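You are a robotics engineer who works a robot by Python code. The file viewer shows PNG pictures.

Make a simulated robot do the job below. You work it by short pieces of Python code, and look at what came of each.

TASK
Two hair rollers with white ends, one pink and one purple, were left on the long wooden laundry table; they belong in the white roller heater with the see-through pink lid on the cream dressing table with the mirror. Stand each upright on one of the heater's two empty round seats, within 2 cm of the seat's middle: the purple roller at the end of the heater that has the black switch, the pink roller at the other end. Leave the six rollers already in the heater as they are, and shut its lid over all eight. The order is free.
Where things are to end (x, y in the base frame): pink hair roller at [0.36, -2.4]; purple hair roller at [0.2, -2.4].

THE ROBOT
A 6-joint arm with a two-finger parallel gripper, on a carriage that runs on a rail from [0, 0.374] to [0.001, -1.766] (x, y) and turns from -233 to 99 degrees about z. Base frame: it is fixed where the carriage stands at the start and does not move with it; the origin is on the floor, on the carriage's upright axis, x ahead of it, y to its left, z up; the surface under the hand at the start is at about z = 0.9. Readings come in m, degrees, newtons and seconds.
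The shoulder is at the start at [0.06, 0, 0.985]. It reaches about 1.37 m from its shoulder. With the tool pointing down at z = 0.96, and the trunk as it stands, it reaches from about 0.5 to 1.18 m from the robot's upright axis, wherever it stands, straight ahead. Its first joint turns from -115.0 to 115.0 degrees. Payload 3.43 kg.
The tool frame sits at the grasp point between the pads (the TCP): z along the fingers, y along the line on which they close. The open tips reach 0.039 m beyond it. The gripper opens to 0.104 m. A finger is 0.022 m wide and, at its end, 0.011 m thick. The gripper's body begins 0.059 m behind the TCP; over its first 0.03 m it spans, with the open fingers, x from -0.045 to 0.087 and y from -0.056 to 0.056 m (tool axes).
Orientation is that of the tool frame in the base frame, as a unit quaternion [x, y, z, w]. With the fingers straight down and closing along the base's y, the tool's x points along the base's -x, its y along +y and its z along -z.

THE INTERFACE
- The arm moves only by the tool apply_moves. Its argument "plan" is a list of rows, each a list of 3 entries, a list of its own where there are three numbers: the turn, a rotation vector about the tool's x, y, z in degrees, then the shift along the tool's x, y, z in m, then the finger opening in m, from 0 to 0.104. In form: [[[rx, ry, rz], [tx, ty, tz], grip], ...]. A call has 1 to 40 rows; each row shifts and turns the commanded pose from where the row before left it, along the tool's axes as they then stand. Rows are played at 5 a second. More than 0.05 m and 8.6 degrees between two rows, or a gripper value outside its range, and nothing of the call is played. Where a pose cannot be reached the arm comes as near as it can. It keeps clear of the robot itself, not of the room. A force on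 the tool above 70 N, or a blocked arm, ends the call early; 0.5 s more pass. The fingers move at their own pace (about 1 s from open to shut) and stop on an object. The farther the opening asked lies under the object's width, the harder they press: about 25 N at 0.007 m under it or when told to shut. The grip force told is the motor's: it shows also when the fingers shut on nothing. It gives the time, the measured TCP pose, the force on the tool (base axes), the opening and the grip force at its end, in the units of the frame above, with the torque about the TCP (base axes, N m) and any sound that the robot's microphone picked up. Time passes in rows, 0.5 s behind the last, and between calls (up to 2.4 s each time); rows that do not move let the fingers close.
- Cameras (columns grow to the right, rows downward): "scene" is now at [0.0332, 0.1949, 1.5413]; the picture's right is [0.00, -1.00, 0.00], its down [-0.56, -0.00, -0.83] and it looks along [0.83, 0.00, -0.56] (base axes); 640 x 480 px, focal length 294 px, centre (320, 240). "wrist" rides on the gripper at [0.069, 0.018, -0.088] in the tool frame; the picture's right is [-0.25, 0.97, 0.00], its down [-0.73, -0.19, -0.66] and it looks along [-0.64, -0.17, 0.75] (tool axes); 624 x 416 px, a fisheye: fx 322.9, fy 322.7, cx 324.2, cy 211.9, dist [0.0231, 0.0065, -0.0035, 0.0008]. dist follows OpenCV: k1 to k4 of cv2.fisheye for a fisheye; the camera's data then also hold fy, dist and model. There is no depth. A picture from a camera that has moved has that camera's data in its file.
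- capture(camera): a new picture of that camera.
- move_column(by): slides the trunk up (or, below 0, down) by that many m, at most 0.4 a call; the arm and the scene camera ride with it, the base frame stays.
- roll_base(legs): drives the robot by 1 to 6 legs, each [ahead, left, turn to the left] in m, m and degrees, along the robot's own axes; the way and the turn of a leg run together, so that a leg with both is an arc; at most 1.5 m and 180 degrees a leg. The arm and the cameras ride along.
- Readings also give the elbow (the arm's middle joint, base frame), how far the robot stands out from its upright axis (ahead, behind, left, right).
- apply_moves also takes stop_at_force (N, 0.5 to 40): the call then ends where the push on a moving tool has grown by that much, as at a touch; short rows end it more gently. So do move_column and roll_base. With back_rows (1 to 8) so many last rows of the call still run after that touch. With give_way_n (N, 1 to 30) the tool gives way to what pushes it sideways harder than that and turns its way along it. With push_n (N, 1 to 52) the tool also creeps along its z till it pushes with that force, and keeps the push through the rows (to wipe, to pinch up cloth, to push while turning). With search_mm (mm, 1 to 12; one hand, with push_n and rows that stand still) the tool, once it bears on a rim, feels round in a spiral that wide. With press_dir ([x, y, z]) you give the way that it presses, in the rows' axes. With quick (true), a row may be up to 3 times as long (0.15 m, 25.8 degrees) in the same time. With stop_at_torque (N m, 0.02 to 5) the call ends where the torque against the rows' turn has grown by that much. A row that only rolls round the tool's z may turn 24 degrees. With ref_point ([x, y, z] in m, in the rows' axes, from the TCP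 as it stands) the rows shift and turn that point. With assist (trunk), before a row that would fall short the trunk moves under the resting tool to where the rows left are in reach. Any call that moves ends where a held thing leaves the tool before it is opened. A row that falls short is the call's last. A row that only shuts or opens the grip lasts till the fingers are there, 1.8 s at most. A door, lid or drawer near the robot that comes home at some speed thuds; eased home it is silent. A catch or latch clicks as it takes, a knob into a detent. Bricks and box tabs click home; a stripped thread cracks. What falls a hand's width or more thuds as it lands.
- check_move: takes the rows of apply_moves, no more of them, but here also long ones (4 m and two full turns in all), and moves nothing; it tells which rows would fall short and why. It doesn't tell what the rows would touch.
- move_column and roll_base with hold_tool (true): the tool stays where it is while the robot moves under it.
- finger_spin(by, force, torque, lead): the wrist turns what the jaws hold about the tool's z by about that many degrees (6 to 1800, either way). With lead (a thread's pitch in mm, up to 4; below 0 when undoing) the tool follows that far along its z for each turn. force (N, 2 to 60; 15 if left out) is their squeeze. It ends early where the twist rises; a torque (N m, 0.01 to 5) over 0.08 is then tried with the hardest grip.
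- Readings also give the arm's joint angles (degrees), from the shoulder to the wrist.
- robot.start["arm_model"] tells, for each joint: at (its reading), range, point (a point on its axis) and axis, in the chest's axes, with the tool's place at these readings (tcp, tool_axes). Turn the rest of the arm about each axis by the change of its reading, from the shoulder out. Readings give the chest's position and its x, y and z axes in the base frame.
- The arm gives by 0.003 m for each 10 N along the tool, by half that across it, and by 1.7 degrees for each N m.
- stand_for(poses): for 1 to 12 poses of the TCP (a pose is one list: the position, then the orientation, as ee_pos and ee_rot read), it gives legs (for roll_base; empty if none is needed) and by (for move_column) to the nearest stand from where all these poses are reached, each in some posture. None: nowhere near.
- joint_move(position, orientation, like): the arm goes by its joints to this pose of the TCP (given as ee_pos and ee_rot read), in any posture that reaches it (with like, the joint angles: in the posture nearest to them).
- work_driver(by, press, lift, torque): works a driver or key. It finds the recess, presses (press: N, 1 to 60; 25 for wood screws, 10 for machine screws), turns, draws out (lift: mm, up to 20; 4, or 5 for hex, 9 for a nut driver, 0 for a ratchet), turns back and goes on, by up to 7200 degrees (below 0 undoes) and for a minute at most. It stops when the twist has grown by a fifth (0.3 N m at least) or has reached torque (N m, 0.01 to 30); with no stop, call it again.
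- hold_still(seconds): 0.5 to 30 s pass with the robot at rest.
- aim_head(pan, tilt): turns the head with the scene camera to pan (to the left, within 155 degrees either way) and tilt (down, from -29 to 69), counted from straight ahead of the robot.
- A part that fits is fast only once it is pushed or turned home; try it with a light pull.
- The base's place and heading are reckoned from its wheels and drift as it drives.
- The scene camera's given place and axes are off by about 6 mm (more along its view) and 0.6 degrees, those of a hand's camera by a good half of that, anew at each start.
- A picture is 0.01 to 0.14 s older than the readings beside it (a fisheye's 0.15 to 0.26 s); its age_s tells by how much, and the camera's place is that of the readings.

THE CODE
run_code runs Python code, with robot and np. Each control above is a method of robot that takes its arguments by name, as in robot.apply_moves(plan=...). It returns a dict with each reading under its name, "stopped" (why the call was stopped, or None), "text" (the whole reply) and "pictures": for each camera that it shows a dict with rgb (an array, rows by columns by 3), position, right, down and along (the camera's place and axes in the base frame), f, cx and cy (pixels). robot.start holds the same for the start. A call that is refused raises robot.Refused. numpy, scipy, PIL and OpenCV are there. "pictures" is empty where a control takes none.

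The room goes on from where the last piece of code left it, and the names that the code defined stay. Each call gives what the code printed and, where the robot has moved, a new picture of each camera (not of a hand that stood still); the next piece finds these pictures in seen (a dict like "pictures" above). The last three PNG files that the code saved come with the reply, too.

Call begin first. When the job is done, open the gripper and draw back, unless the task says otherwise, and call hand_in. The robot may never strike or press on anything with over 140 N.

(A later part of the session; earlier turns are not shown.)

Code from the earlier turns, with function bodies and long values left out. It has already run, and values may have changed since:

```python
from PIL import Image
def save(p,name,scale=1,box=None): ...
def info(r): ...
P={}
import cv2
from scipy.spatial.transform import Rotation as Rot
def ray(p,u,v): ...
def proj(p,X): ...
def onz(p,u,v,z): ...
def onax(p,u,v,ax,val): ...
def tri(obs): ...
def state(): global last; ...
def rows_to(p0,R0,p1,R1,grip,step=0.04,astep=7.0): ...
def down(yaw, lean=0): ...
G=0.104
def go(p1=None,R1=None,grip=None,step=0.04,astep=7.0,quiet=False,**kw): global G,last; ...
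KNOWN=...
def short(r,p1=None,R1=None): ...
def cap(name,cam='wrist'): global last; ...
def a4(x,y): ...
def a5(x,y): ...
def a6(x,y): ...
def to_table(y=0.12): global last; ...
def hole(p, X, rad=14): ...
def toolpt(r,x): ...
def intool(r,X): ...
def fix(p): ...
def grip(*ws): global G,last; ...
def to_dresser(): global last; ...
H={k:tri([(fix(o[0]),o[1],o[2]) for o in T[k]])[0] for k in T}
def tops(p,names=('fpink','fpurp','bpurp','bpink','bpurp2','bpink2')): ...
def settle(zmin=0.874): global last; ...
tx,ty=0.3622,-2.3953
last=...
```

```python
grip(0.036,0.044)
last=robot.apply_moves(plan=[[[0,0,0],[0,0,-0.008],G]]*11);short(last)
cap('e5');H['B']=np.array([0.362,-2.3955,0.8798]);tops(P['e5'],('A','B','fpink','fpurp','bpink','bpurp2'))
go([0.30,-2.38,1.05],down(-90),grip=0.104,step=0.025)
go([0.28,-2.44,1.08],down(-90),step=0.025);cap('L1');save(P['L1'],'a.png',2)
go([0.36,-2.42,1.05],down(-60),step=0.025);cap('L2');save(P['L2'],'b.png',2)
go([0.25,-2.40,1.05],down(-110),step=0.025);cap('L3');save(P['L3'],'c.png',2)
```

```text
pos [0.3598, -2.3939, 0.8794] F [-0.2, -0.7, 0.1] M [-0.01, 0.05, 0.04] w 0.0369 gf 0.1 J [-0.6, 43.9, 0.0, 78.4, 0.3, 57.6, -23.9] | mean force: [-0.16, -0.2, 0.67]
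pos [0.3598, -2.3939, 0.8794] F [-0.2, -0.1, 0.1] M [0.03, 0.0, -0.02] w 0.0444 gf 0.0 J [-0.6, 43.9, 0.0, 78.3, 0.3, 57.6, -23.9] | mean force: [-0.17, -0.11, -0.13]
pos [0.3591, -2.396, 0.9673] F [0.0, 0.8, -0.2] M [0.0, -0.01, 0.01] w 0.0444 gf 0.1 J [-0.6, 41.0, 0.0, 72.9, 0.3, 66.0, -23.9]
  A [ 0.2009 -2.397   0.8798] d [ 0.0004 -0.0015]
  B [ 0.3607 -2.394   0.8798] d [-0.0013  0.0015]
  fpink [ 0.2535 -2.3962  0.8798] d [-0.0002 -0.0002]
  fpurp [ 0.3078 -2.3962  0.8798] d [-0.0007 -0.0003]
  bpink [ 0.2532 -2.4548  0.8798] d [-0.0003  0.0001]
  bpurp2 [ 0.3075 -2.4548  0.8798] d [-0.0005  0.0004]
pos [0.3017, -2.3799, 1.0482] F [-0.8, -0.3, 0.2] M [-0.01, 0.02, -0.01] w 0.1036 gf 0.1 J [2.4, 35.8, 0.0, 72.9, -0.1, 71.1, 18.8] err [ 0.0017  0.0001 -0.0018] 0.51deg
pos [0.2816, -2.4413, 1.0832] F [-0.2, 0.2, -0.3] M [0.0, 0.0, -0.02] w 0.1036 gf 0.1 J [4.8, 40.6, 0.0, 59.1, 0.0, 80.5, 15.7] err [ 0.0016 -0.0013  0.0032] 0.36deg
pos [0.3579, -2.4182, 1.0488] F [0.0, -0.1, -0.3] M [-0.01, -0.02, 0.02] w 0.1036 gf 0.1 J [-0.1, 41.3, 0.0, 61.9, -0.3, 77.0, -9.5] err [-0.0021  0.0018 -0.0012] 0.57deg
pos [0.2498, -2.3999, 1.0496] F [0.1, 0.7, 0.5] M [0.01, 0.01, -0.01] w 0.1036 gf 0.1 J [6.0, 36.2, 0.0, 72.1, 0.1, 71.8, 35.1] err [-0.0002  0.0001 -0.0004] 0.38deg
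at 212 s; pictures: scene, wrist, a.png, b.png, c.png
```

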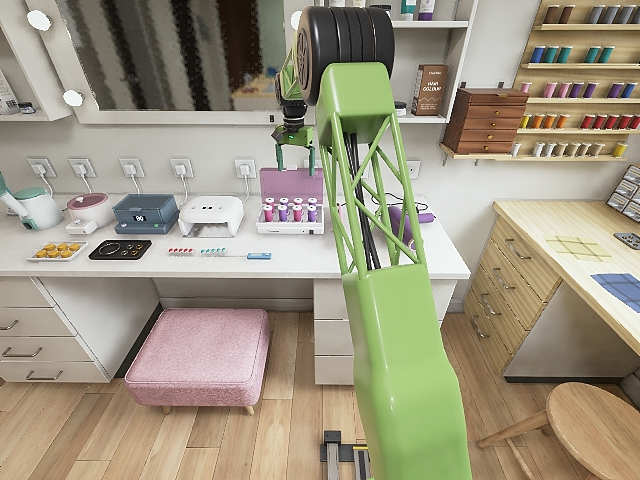

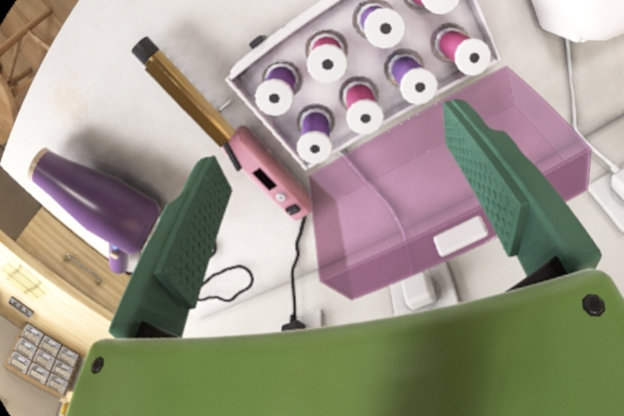

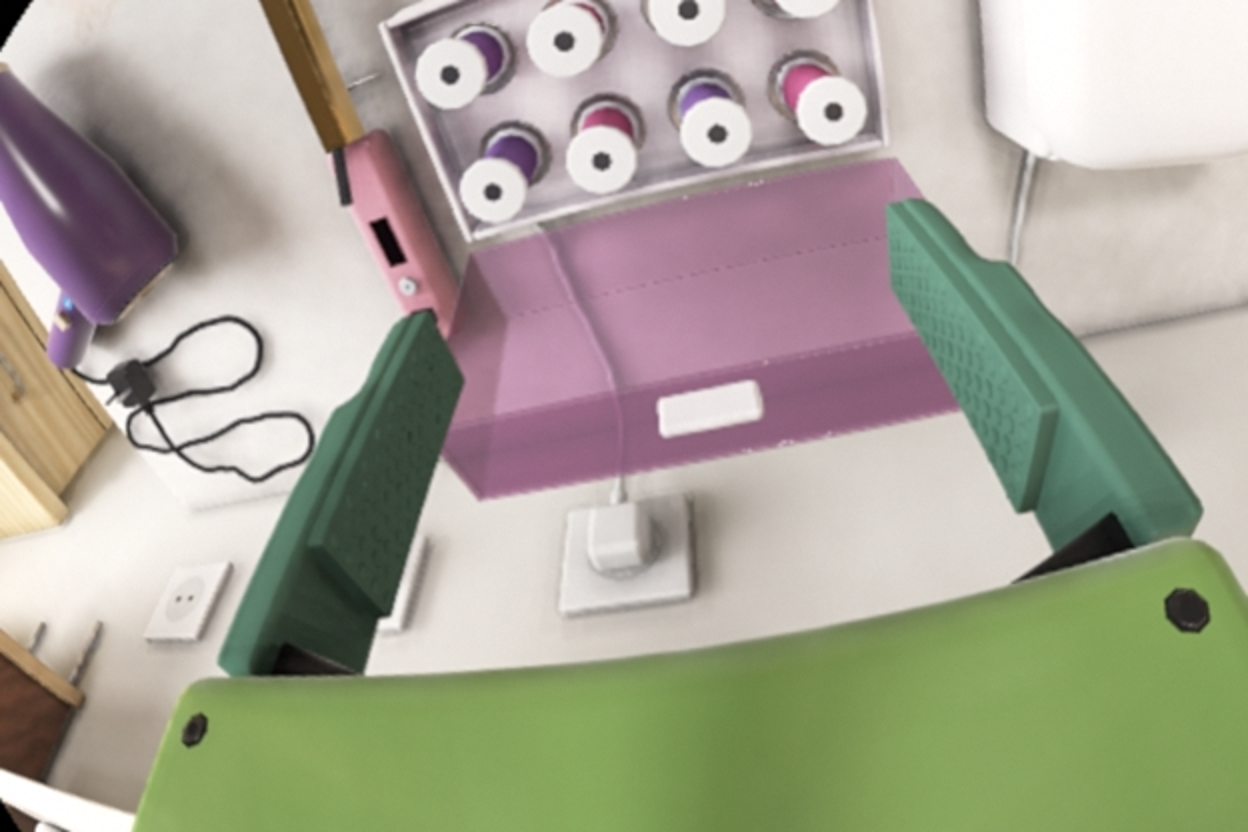

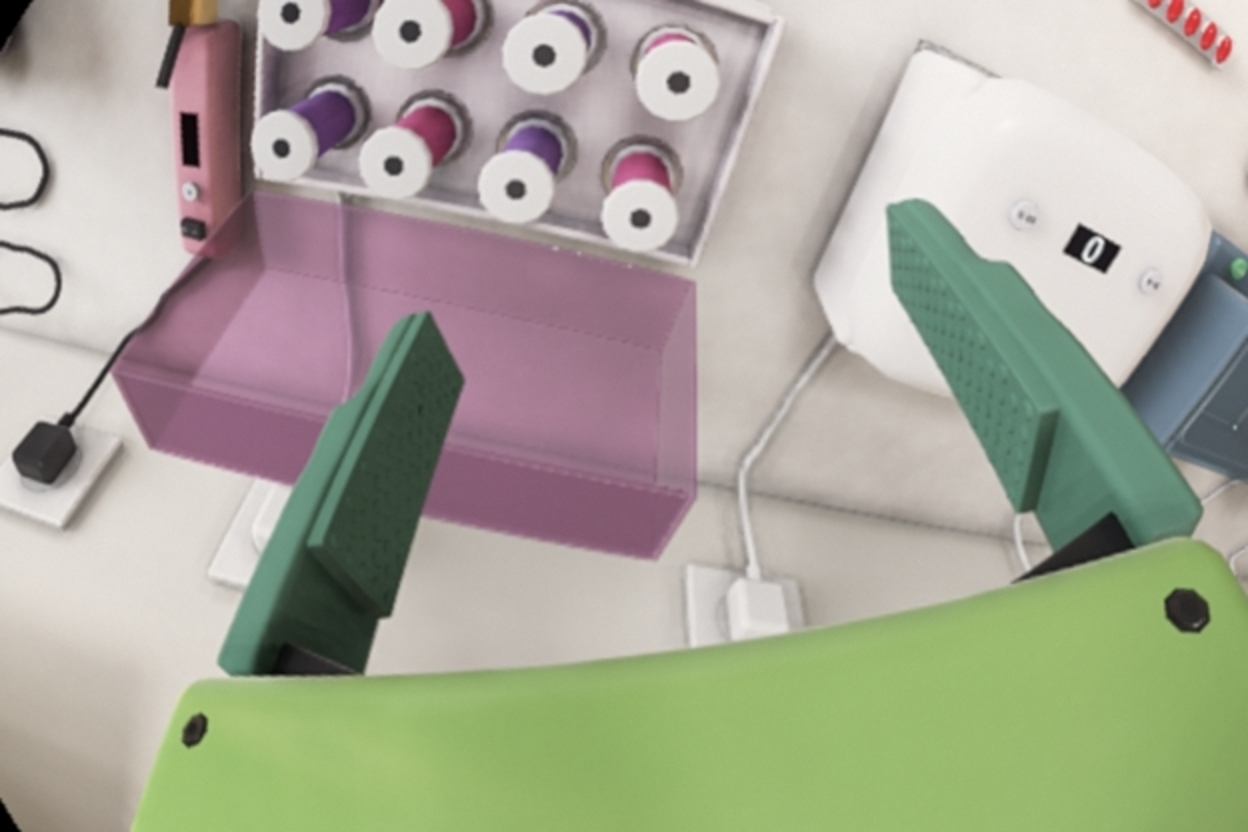

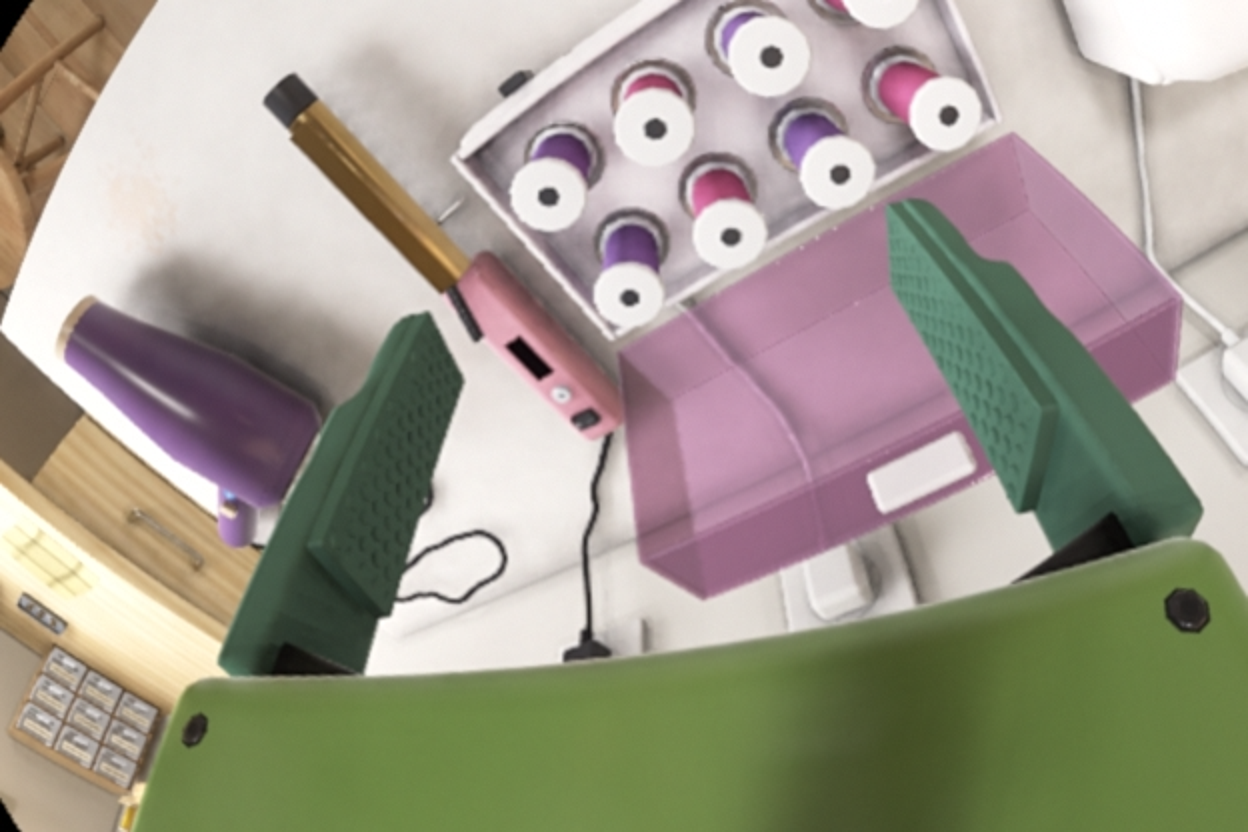

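```python
def ob(k,x,y): return (fix(P[k]),x/2-.5,y/2-.5)
LT={'A hinge rim':[ob('L1',470,253),ob('L2',254,193),ob('L3',619,353),ob('w6',512,378)],
'A free rim':[ob('L2',112,370),ob('L3',640,558),ob('w6',486,603)],
'A free top':[ob('L1',480,500),ob('L2',152,448),ob('L3',703,600),ob('w6',535,645)],
'A hinge top':[ob('L1',508,318),ob('L2',266,270),ob('L3',672,398),ob('w6',547,434)],
'B hinge rim':[ob('L1',897,158),ob('L2',696,282),ob('L3',1012,131)],
'B free rim':[ob('L2',696,492),ob('L3',1182,296)],
'B free top':[ob('L2',657,559),ob('L3',1175,378)],
'tab1':[ob('L1',657,400),ob('L3',867,480),ob('w6',728,582),ob('e1',143,540)],
'tab2':[ob('L1',757,380),ob('L3',960,432),ob('w6',824,565),ob('e1',232,580)],
'tab3':[ob('L1',763,417),ob('L3',977,468),ob('w6',831,603),ob('e1',218,618)],
'tab4':[ob('L1',663,437),ob('L3',882,514),ob('w6',733,622),ob('e1',130,580)],
'rimBA':[ob('L1',470,242),ob('L2',254,181),ob('L3',613,340),ob('w6',510,364)],
'rimBB':[ob('L1',888,146),ob('L2',696,266),ob('L3',1001,119)],
'socket':[ob('L1',560,615),ob('L2',208,577),ob('e1',43,594)],
}
for k,o in LT.items(): print(k,*tri(o))
save(P['L1'],'a.png',10,(310,170,400,240));save(P['e2'],'b.png',10,(40,280,140,350));save(P['d2'],'c.png',8,(520,180,624,300))
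```

```text
A hinge rim [ 0.1592 -2.4978  0.84  ] [0.0014, 0.0018, 0.0011, 0.0007]
A free rim [ 0.1594 -2.5195  0.9702] [0.0007, 0.0013, 0.0008]
A free top [ 0.1581 -2.5749  0.96  ] [0.0005, 0.0007, 0.0009, 0.0005]
A hinge top [ 0.1598 -2.5503  0.8296] [0.0009, 0.0019, 0.0013, 0.0009]
B hinge rim [ 0.4045 -2.5011  0.8308] [0.0011, 0.001, 0.0011]
B free rim [ 0.4035 -2.5217  0.9665] [0.0005, 0.0005]
B free top [ 0.4053 -2.5816  0.9539] [0.0002, 0.0002]
tab1 [ 0.2608 -2.5255  0.9729] [0.0005, 0.0014, 0.0008, 0.0005]
tab2 [ 0.3002 -2.5252  0.9726] [0.0008, 0.0006, 0.0005, 0.0002]
tab3 [ 0.3001 -2.532   0.9865] [0.0004, 0.0005, 0.0002, 0.0001]
tab4 [ 0.2613 -2.5323  0.987 ] [0.0004, 0.001, 0.0004, 0.0005]
rimBA [ 0.1601 -2.4911  0.8377] [0.0005, 0.0014, 0.0013, 0.0004]
rimBB [ 0.4032 -2.496   0.8225] [0.0006, 0.0009, 0.0004]
socket [ 0.1592 -2.6885  0.9555] [0.0005, 0.0005, 0.0005]
at 212 s; pictures: a.png, b.png, c.png
```

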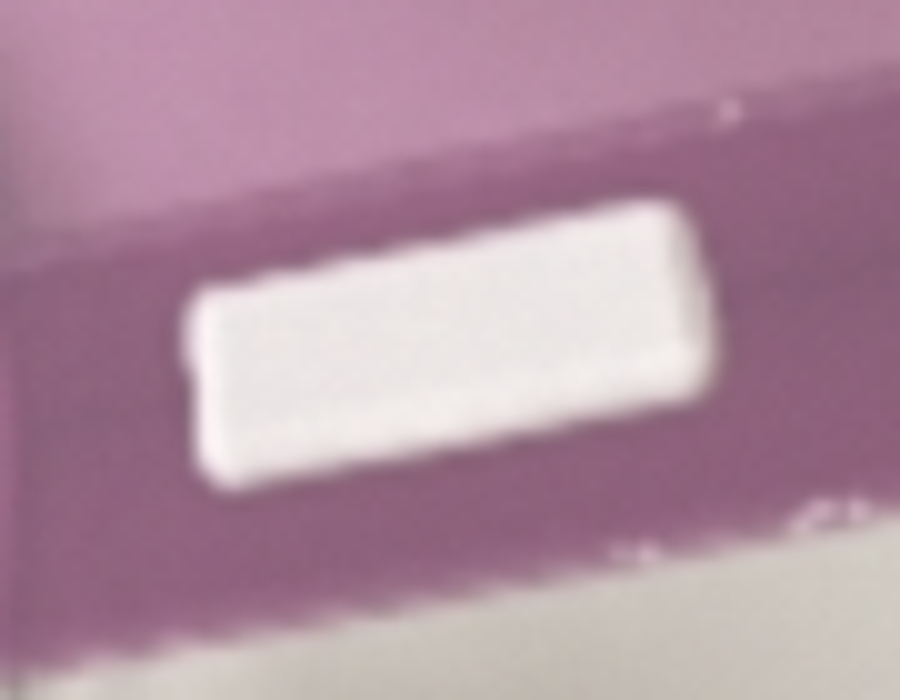

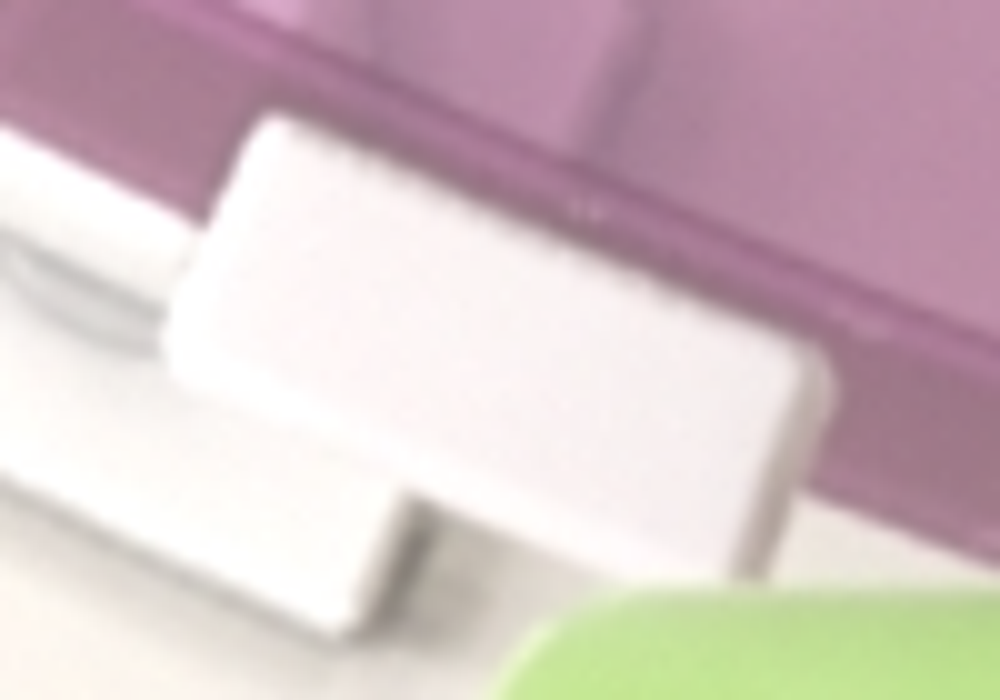

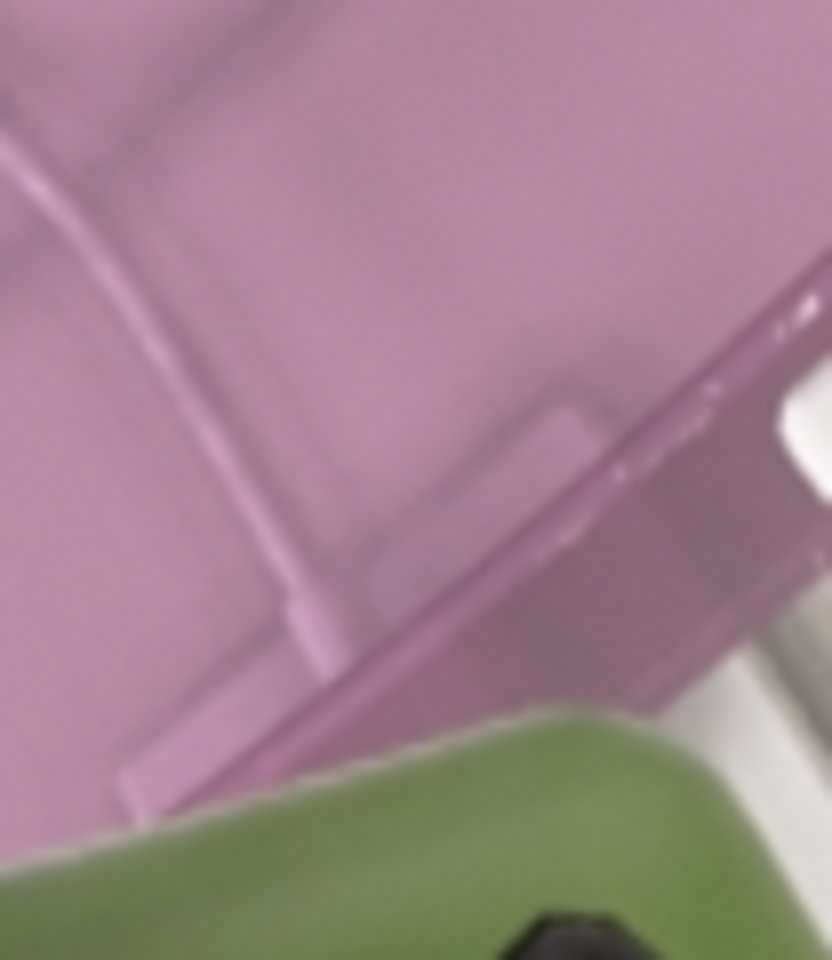

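```python
from scipy.optimize import least_squares
def rn(th):
    t=np.radians(th); return np.array([0,np.cos(t),np.sin(t)]),np.array([0,-np.sin(t),np.cos(t)])
def lidpts(q):
    xa,xb,y,z,th,L,D=q; r,n=rn(th); d={}
    for s,x in (('A',xa),('B',xb)):
        c=np.array([x,y,z]); d[s+' hinge rim']=c; d[s+' free rim']=c+L*r; d[s+' free top']=c+L*r+D*n; d[s+' hinge top']=c+D*n
    return d
def res(q):
    d=lidpts(q); return np.concatenate([proj(o[0],d[k])-[o[1],o[2]] for k in LT if k in d for o in LT[k]])
f=least_squares(res,[0.16,0.404,-2.498,0.835,100,0.135,0.056]);print(f.x,np.sqrt(np.mean(f.fun**2)));lq=f.x
BT={'FA':[ob('w6',408,137),ob('w5',495,457),ob('L1',379,24),ob('L3',451,158),ob('d2',506,213),ob('d1',676,165)],
'FB':[ob('w6',937,10),ob('L2',785,19),ob('e2',801,139),ob('d0',955,256)],
'BA':LT['rimBA']+[ob('w5',583,537),ob('d1',923,321)],'BB':LT['rimBB']}
def resb(q):
    xa,xb,yf,yb,z=q; d={'FA':[xa,yf,z],'FB':[xb,yf,z],'BA':[xa,yb,z],'BB':[xb,yb,z]}
    return np.concatenate([proj(o[0],d[k])-[o[1],o[2]] for k in BT for o in BT[k]])
f=least_squares(resb,[0.16,0.404,-2.36,-2.495,0.834]);print(f.x,np.sqrt(np.mean(f.fun**2)));bq=f.x
t=np.radians(lq[4]);R2=np.array([[np.cos(t),-np.sin(t)],[np.sin(t),np.cos(t)]])
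c0=np.array([bq[3],bq[4]]);c1=lq[2:4]
hg=np.linalg.solve(np.eye(2)-R2,c1-R2@c0);print('hinge',hg)
r,n=rn(lq[4])
for k in ('tab1','tab2','tab3','tab4','A free rim','A free top'):
    X=tri(LT[k])[0] if k[0]=='t' else lidpts(lq)[k]; d=X-[0,*hg]; print(k,X[0],d@r,d@n)
print('shelf',tri([(P['s2'],322,191),(P['s3'],324,151),(P['s1'],319,171)]))
```

```text
[ 0.1582  0.4028 -2.4988  0.8365 99.4814  0.134   0.0544] 0.842089163361734
[ 0.1594  0.401  -2.3579 -2.492   0.8335] 1.1975476267353256
hinge [-2.4966  0.8321]
tab1 0.2608468723435797 0.14362743662341057 0.005240289130976992
tab2 0.30021981826825495 0.1433249108919649 0.00505618427313701
tab3 0.30007234334874855 0.15811612471156636 0.009415113233068189
tab4 0.2612500847514172 0.1586934962590891 0.009631748983142598
A free rim 0.15815433717234298 0.1386332597019425 0.0014260837348018638
A free top 0.15815433717234298 0.13863325970194254 0.05584700043837354
shelf (array([ 0.1682, -2.5489,  1.157 ]), [0.0012, 0.007, 0.0075])
at 212 s; pictures: none, as the robot has not moved
```

```python
HG=np.array([0.2806,hg[0],hg[1]])
def lean_of(th): return 50-35*th/99.5
def lidpose(th,rq=0.153,nq=0.008,L=None):
    r,n=rn(th); Q=HG+rq*r+nq*n
    R=down(-90,lean_of(th) if L is None else L)
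    return Q-R.apply([0,0,0.034]),R
last=state()
go([0.28,-2.40,1.08],down(-90,15),grip=0.06,step=0.025)
last=robot.move_column(by=-0.2,hold_tool=True);short(last);print(last['elbow'],last['chest position'])
def chain(poses,g):
    p0=np.array(last['ee_pos']);R0=Rot.from_quat(last['ee_rot']);rows=[]
    for p,R in poses:
        rows+=rows_to(p0,R0,p,R,g);p0,R0=p,R
    return rows
ps=[lidpose(th) for th in np.linspace(99.5,0,11)]
for p,R in ps: print(p)
c=robot.check_move(plan=chain(ps,0.06));print(c['text'])
```

```text
pos [0.2817, -2.3992, 1.0785] F [0.2, -0.7, -0.6] M [-0.03, 0.02, 0.0] w 0.0604 gf 0.0 J [3.0, 31.8, 0.0, 77.8, -5.6, 56.3, 20.3] err [ 0.0017  0.0008 -0.0015] 0.28deg
pos [0.2816, -2.3993, 1.079] F [-0.5, -0.3, 0.1] M [-0.03, 0.02, -0.01] w 0.0604 gf 0.1 J [3.0, 31.2, 0.0, 54.1, -4.7, 80.5, 18.1]
[0.1441, -1.9113, 1.2028] [0.0005, -1.4773, 0.6376]
[ 0.2806 -2.521   1.0145]
[ 0.2806 -2.4926  1.0174]
[ 0.2806 -2.4641  1.0156]
[ 0.2806 -2.4363  1.009 ]
[ 0.2806 -2.4099  0.998 ]
[ 0.2806 -2.3856  0.9827]
[ 0.2806 -2.3642  0.9637]
[ 0.2806 -2.3463  0.9414]
[ 0.2806 -2.3323  0.9166]
[ 0.2806 -2.3226  0.8898]
[ 0.2806 -2.3176  0.862 ]
every row is in reach
at 218 s; pictures: scene, wrist
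```

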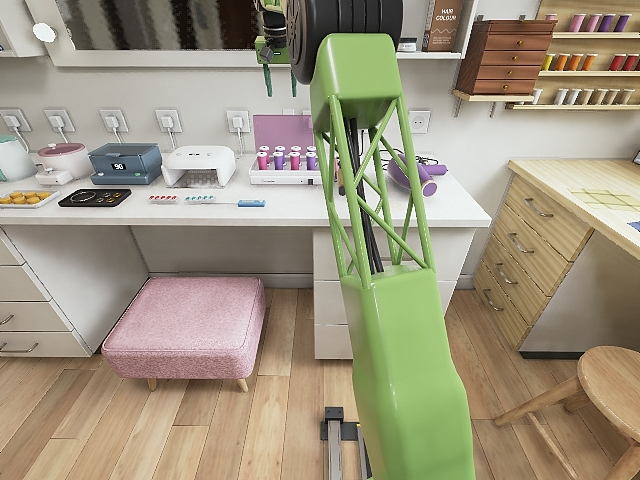

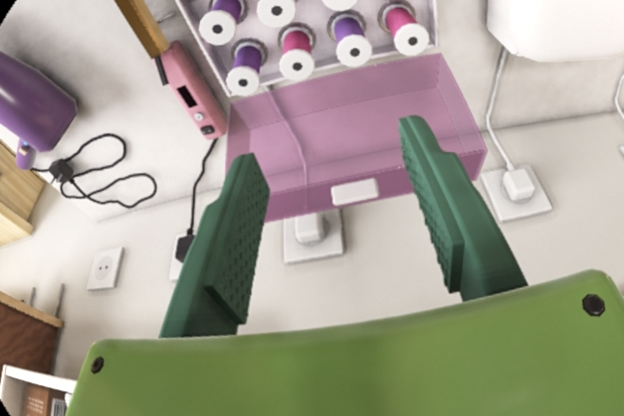

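```python
last=robot.aim_head(pan=-20,tilt=18)
p,R=lidpose(99.5)
go(p+R.apply([0,0,-0.04]),R,step=0.02)
go(p+R.apply([0,0,-0.016]),R,step=0.008,stop_at_force=3)
cap('m0')
def overlay(p,pts,name,scale=4,box=(240,70,420,260)):
    im=Image.fromarray(p['rgb']).crop(box); im=im.resize((im.width*scale,im.height*scale),Image.BICUBIC); a=np.array(im)
    for X in pts:
        u,v=proj(fix(p),X); cv2.circle(a,(int((u+.5-box[0])*scale),int((v+.5-box[1])*scale)),3,(255,0,0),-1)
    Image.fromarray(a).save(name)
def tabpts(th):
    r,n=rn(th); return [HG+[dx,0,0]+rr*r+nn*n for dx in (-0.02,0.02) for rr in (0.1386,0.158) for nn in (0.005,0.011)]
overlay(P['m0'],tabpts(99.5),'a.png',6,(250,80,420,200))
```

```text
pos [0.2816, -2.5086, 1.0553] F [-0.1, -0.2, -0.4] M [-0.02, -0.02, 0.01] w 0.0604 gf 0.1 J [5.0, 46.3, 0.0, 26.2, -4.2, 92.8, 15.1] err [0.001  0.002  0.0021] 0.32deg
pos [0.2789, -2.5174, 1.0294] F [0.8, -0.1, 0.8] M [0.02, 0.01, 0.04] w 0.0604 gf 0.1 J [5.3, 46.0, 0.0, 30.3, -3.8, 88.9, 15.1] err [-0.0017 -0.0006 -0.0006] 0.34deg
at 223 s; pictures: scene, wrist, a.png
```

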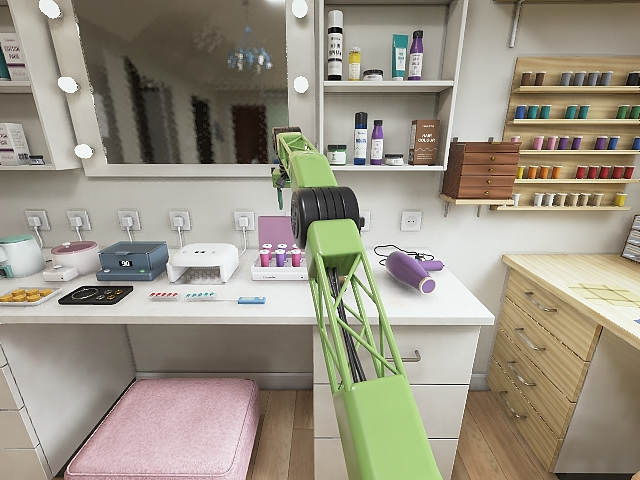

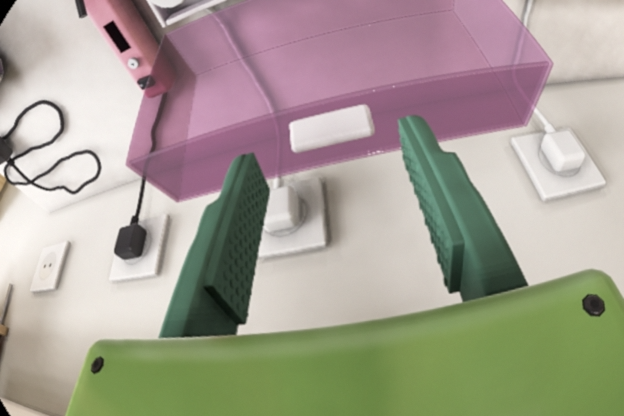

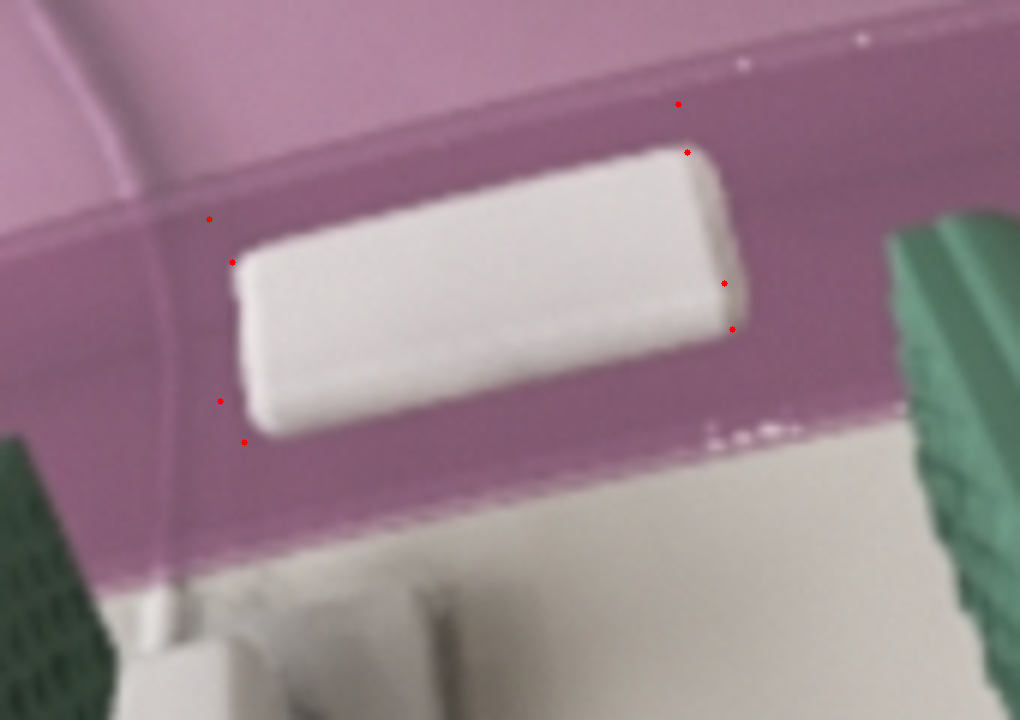

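```python
HG[0]=0.2813
p,R=lidpose(99.5,rq=0.154,nq=0.0085)
go(p,R,step=0.004,stop_at_force=2)
for i in range(2):
    e=np.array(last['ee_pos'])-p
    if np.linalg.norm(e)>0.0012: go(p,R,step=0.004,stop_at_force=2)
cap('m1');overlay(P['m1'],tabpts(99.5),'a.png',6,(250,80,420,200))
grip(0.046)
cap('m2');overlay(P['m2'],tabpts(99.5),'b.png',6,(250,80,420,200))
```

```text
pos [0.2814, -2.5223, 1.0159] F [0.0, 1.1, 0.8] M [0.0, 0.01, 0.01] w 0.0604 gf 0.0 J [5.2, 46.5, 0.0, 31.1, -4.1, 88.2, 15.3] err [ 0.0001 -0.0007  0.0005] 0.28deg
pos [0.2813, -2.5223, 1.0158] F [0.5, -0.2, -0.6] M [0.0, 0.0, 0.01] w 0.0464 gf 0.0 J [5.2, 46.4, 0.0, 31.1, -4.1, 88.2, 15.3] | mean force: [0.34, -0.08, -0.18]
at 226 s; pictures: scene, wrist, a.png, b.png
```

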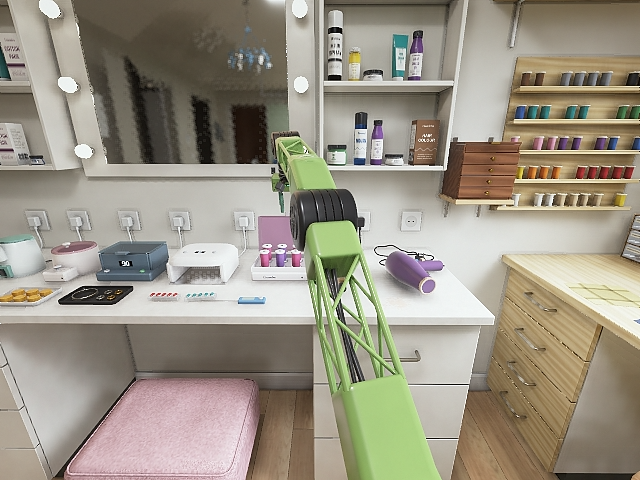

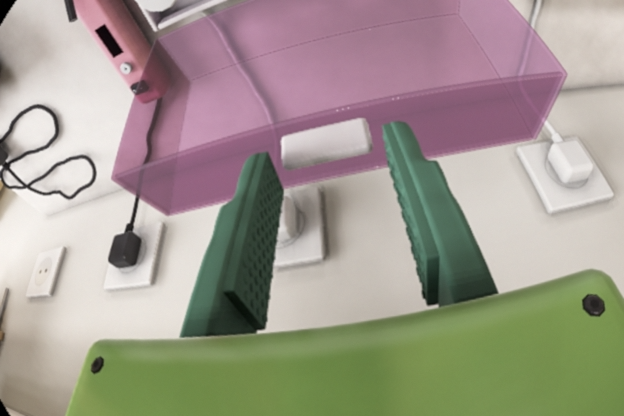

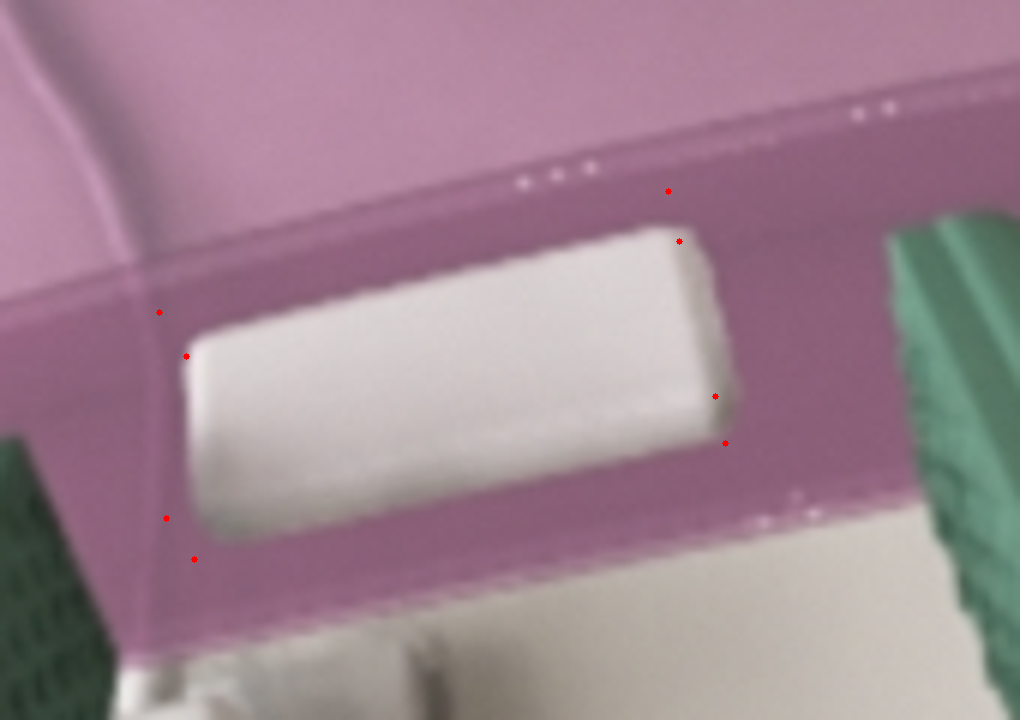

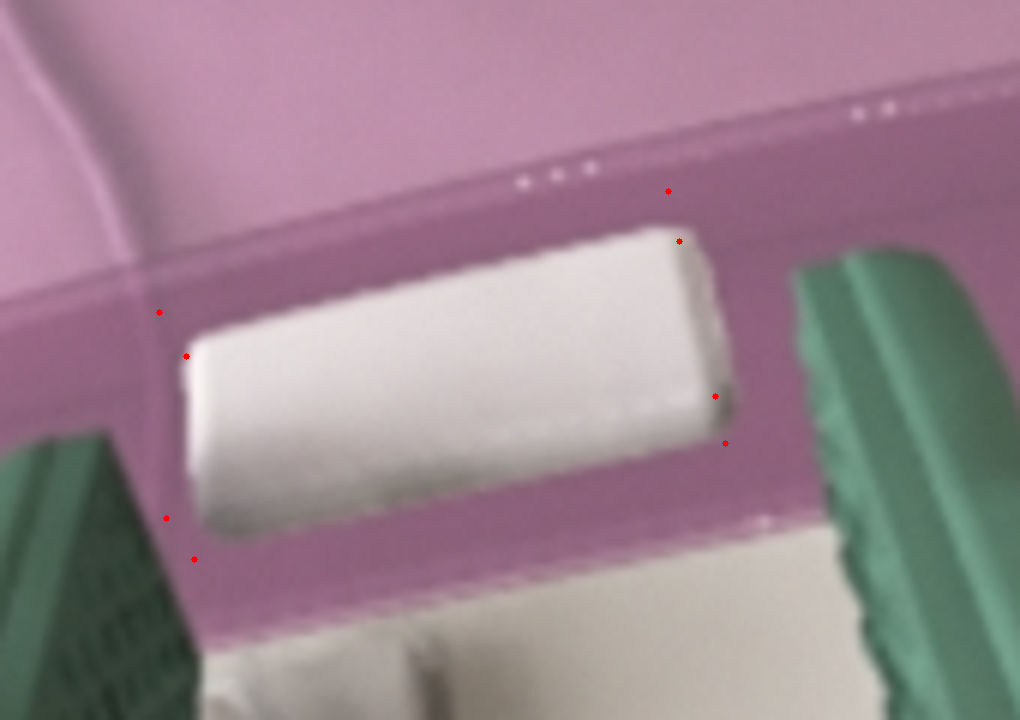

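```python
last=robot.apply_moves(plan=[[[0,0,0],[0.0005,0,0.0015],G]]+[[[0,0,0],[0,0,0],G]]*3);short(last)
grip(0.038)
last=robot.hold_still(seconds=1);short(last)
cap('m3');overlay(P['m3'],tabpts(99.5),'a.png',6,(250,80,420,200))
def Qlid(r_,th):
    Q=toolpt(r_,[0,0,0.034])-HG; r,n=rn(th); return Q@r,Q@n,Q[0]
print(Qlid(last,99.5))
```

```text
pos [0.2808, -2.5231, 1.0138] F [0.4, -0.5, -0.5] M [0.01, 0.05, 0.0] w 0.0464 gf 0.1 J [5.2, 46.4, 0.0, 31.4, -4.1, 88.0, 15.3] | mean force: [0.09, 0.31, 0.32]
pos [0.2814, -2.5227, 1.0132] F [-0.7, -0.5, -0.1] M [0.06, 0.09, -0.12] w 0.0401 gf 6.6 J [5.2, 46.3, 0.0, 31.7, -4.1, 87.8, 15.3] | mean force: [-1.04, -0.16, 0.14]
pos [0.2814, -2.5227, 1.0132] F [-0.9, 0.0, 0.5] M [-0.03, 0.1, -0.02] w 0.0401 gf 7.2 J [5.2, 46.3, 0.0, 31.7, -4.1, 87.8, 15.3] | mean force: [-1.39, -0.36, 0.1]
(np.float64(0.15193540278228004), np.float64(0.009816123597787893), np.float64(-7.780117033950873e-06))
at 229 s; pictures: scene, wrist, a.png
```

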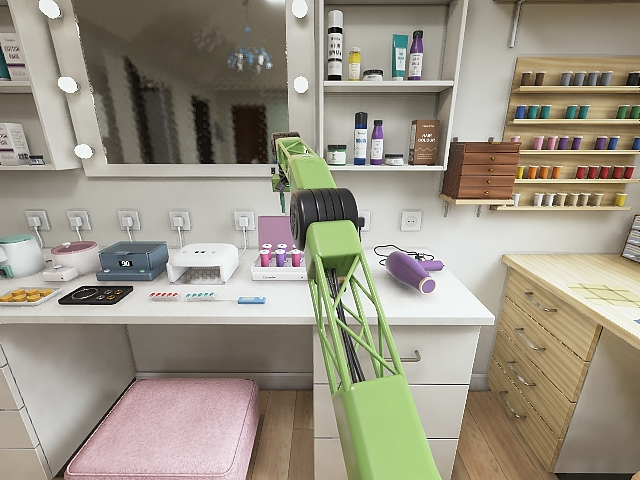

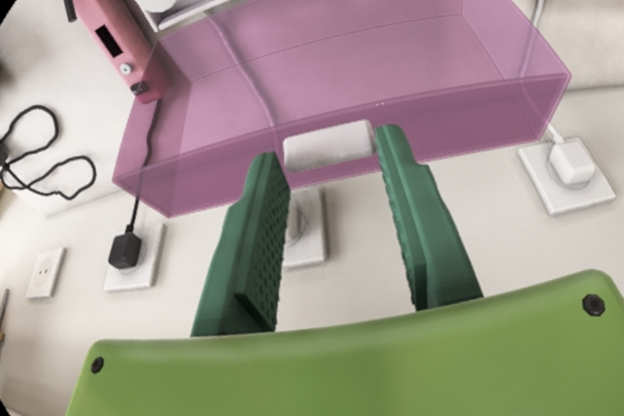

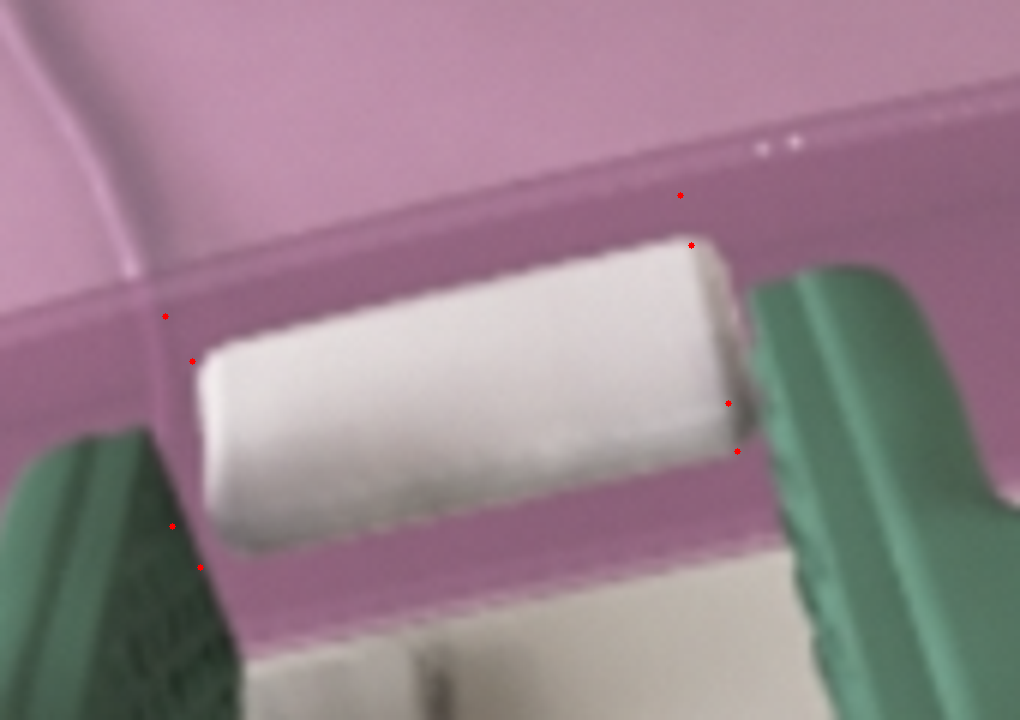

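```python
TH=99.5; RQ,NQ=0.152,0.0095
HG[0]=0.2808
def swing(th1,dr=0.0,dx=0.0,dstep=1.5,stop=6):
    # increments of the commanded pose along the arc (open loop from the last command)
    global TH,RQ,last
    n=int(np.ceil(abs(th1-TH)/dstep)); rows=[]
    p0,R0=lidpose(TH,RQ,NQ)
    for i in range(1,n+1):
        p,R=lidpose(TH+(th1-TH)*i/n,RQ+dr*i/n,NQ); p=p+[dx*i/n,0,0]
        rows+=rows_to(p0,R0,p,R,G); p0,R0=p,R
    last=robot.apply_moves(plan=rows,stop_at_force=stop)
    st=last['stopped']
    if st: print('STOP',st)
    RQ+=dr; TH=th1
    last=robot.hold_still(seconds=0.8)
    Q=toolpt(last,[0,0,0.034])-HG
    rr=np.hypot(Q[1],Q[2]); a=np.degrees(np.arctan2(Q[2],Q[1])-np.arcsin(NQ/rr))
    r,nn=rn(a); F=np.array(last['mean force'])
    print('cmd %.1f at %.1f r %.4f x %.4f | Fr %.2f Fn %.2f Fx %.2f w %.4f gf %.1f J %s'%(TH,a,Q@r,Q[0],F@r,F@nn,F[0],last['width'],last['grip_force'],last['joint angles']),[ (k,last[k]) for k in last if k not in KNOWN and k!='mean force'])
    if st: TH=a
    return a,F@r,F@nn,F[0],st
swing(92,dx=-0.0005);a=swing(84.5)[0]
cap('m4');overlay(P['m4'],tabpts(a),'a.png',6,(250,80,420,200))
```

```text
cmd 92.0 at 92.0 r 0.1514 x 0.0008 | Fr 0.63 Fn 0.26 Fx -1.87 w 0.0401 gf 7.6 J [4.7, 41.0, 0.0, 43.0, -4.9, 79.3, 16.3] []
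cmd 84.5 at 85.0 r 0.1526 x 0.0001 | Fr -3.34 Fn -0.27 Fx -0.04 w 0.0401 gf 7.1 J [4.3, 37.2, 0.0, 51.0, -5.7, 72.7, 17.3] []
at 234 s; pictures: scene, wrist, a.png
```

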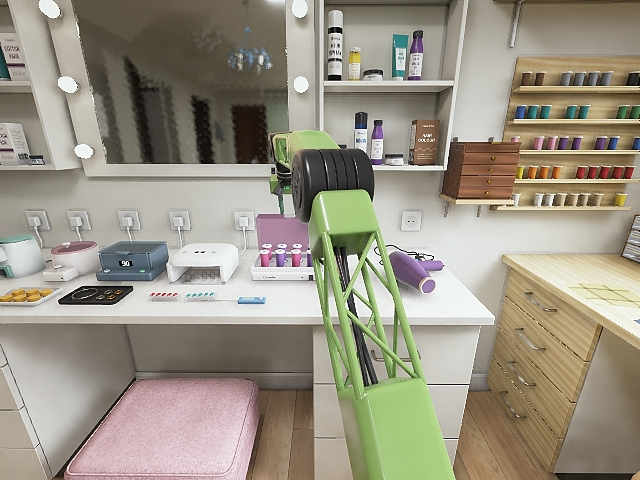

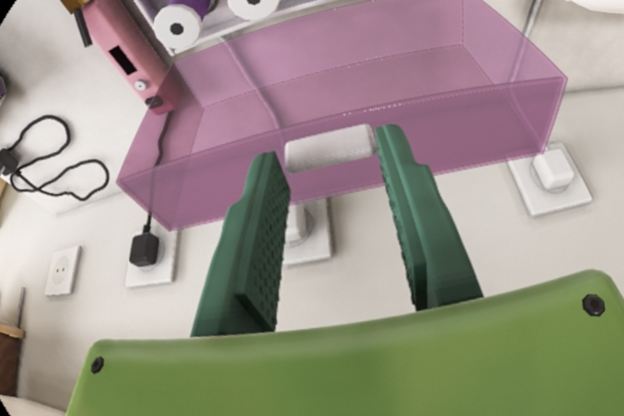

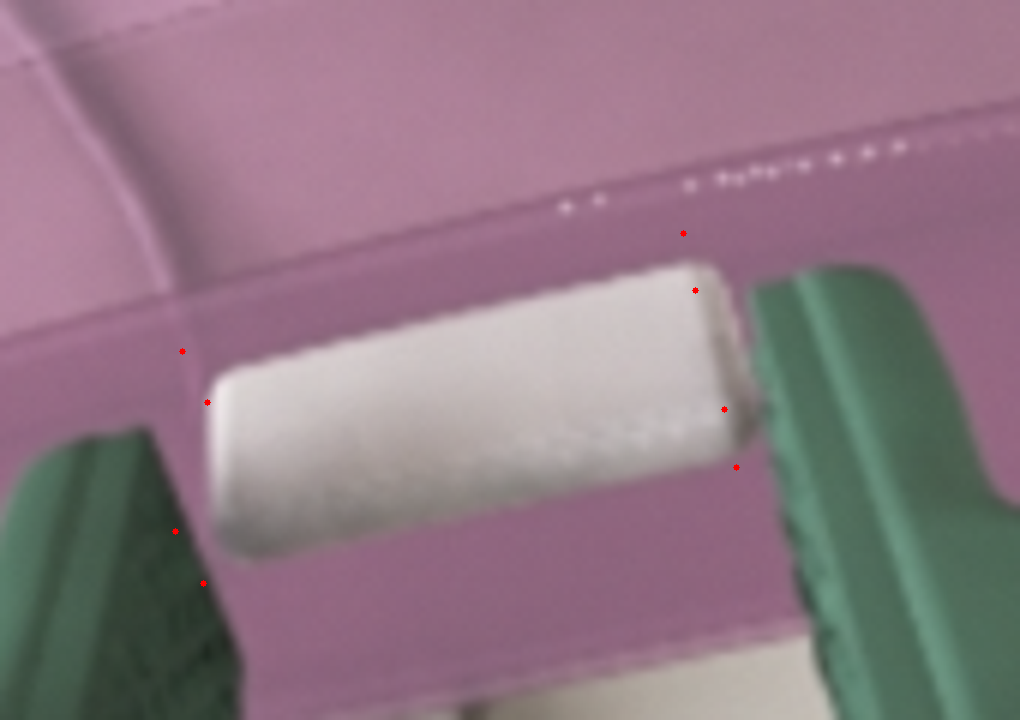

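```python
Fr,Fx=-3.3,0
def run(ths):
    global Fr,Fx
    for th in ths:
        a,Fr,Fn,Fx,st=swing(th,dr=float(np.clip((Fr-0.5)*0.00025,-0.0012,0.0012)),dx=float(np.clip(Fx*0.00012,-0.0005,0.0005)))
        if st or abs(Fr)>7 or abs(Fn)>3 or last['width']<0.039: print('pause');break
    return a
a=run([79,73,66,59,52,45])
cap('m5');overlay(P['m5'],tabpts(a),'a.png',6,(250,80,420,200))
```

```text
cmd 79.0 at 79.5 r 0.1526 x 0.0001 | Fr -0.31 Fn 0.31 Fx -0.33 w 0.0401 gf 6.9 J [3.9, 34.6, 0.0, 56.8, -6.5, 67.8, 18.2] []
cmd 73.0 at 73.1 r 0.1517 x 0.0019 | Fr 1.01 Fn 0.49 Fx -4.73 w 0.0401 gf 7.6 J [3.4, 32.1, 0.0, 62.4, -7.7, 62.7, 19.4] []
cmd 66.0 at 66.3 r 0.1529 x -0.0001 | Fr -0.46 Fn -0.37 Fx -4.76 w 0.0401 gf 7.5 J [2.7, 29.5, 0.0, 68.4, -9.8, 57.3, 21.5] []
cmd 59.0 at 59.4 r 0.1512 x -0.0005 | Fr 0.24 Fn 0.14 Fx -0.35 w 0.0401 gf 7.3 J [2.3, 27.2, 0.0, 74.0, -11.2, 51.7, 23.3] []
cmd 52.0 at 52.2 r 0.1513 x 0.0001 | Fr 2.32 Fn -0.27 Fx 2.39 w 0.0401 gf 7.0 J [1.8, 25.2, 0.0, 79.3, -12.9, 46.2, 25.3] []
cmd 45.0 at 45.5 r 0.1514 x -0.0008 | Fr -1.82 Fn 0.05 Fx -0.11 w 0.0401 gf 7.4 J [1.1, 23.5, 0.0, 84.4, -16.4, 40.9, 29.0] []
at 248 s; pictures: scene, wrist, a.png
```

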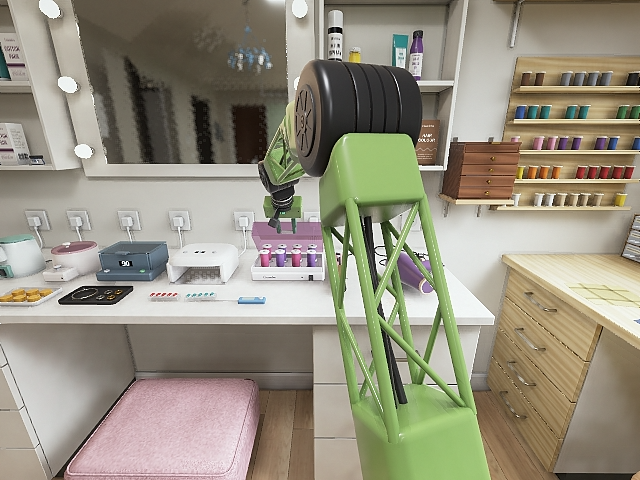

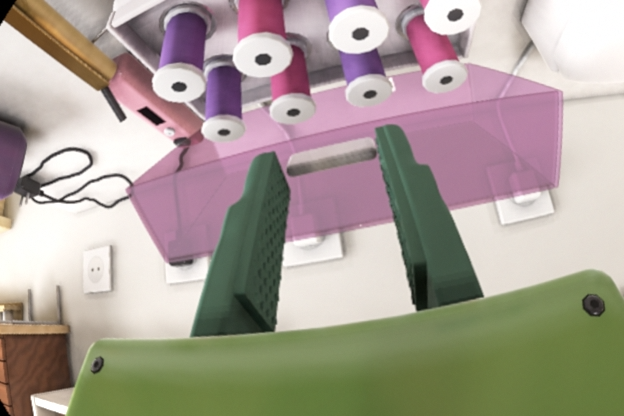

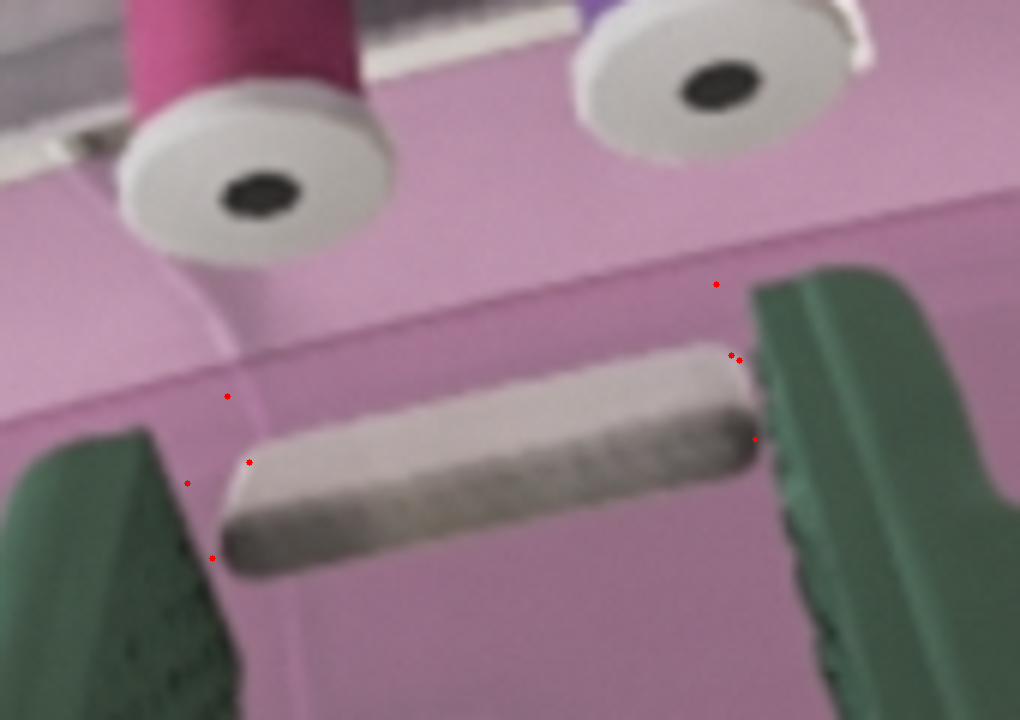

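```python
tops(P['m5'],('A','B','fpink','fpurp','bpink','bpurp2'))
a=run([38,31,24,17,10])
cap('m6');overlay(P['m6'],tabpts(a),'a.png',6,(250,80,420,200))
```

```text
A [ 0.1999 -2.3945  0.8798] d [-0.0006  0.001 ]
  B [ 0.3613 -2.394   0.8798] d [-0.0007  0.0015]
  fpink [ 0.2535 -2.3965  0.8798] d [-0.0001 -0.0004]
  fpurp [ 0.3083 -2.3965  0.8798] d [-0.0002 -0.0006]
  bpink [ 0.2531 -2.4555  0.8798] d [-0.0004 -0.0006]
  bpurp2 [ 0.308  -2.4552  0.8798] d [ 0. -0.]
cmd 38.0 at 37.7 r 0.1499 x 0.0001 | Fr -0.42 Fn -0.23 Fx 0.56 w 0.0401 gf 7.4 J [0.6, 22.3, 0.0, 89.0, -19.8, 35.8, 32.6] []
cmd 31.0 at 31.4 r 0.1527 x -0.0005 | Fr 0.15 Fn -0.18 Fx 0.16 w 0.0401 gf 7.4 J [0.1, 21.3, 0.0, 93.5, -25.1, 30.6, 38.2] []
cmd 24.0 at 24.3 r 0.1511 x -0.0010 | Fr 0.06 Fn -0.17 Fx -4.68 w 0.0401 gf 7.4 J [-0.4, 20.7, 0.0, 97.3, -32.2, 26.3, 45.8] []
cmd 17.0 at 17.3 r 0.1513 x -0.0003 | Fr 0.06 Fn 0.10 Fx -1.83 w 0.0401 gf 7.5 J [-0.9, 20.4, 0.0, 101.0, -42.0, 22.3, 55.9] []
cmd 10.0 at 10.1 r 0.1501 x -0.0004 | Fr 0.65 Fn 0.24 Fx -3.46 w 0.0401 gf 7.3 J [-1.3, 20.5, 0.0, 104.4, -55.2, 19.2, 69.5] []
at 259 s; pictures: scene, wrist, a.png
```

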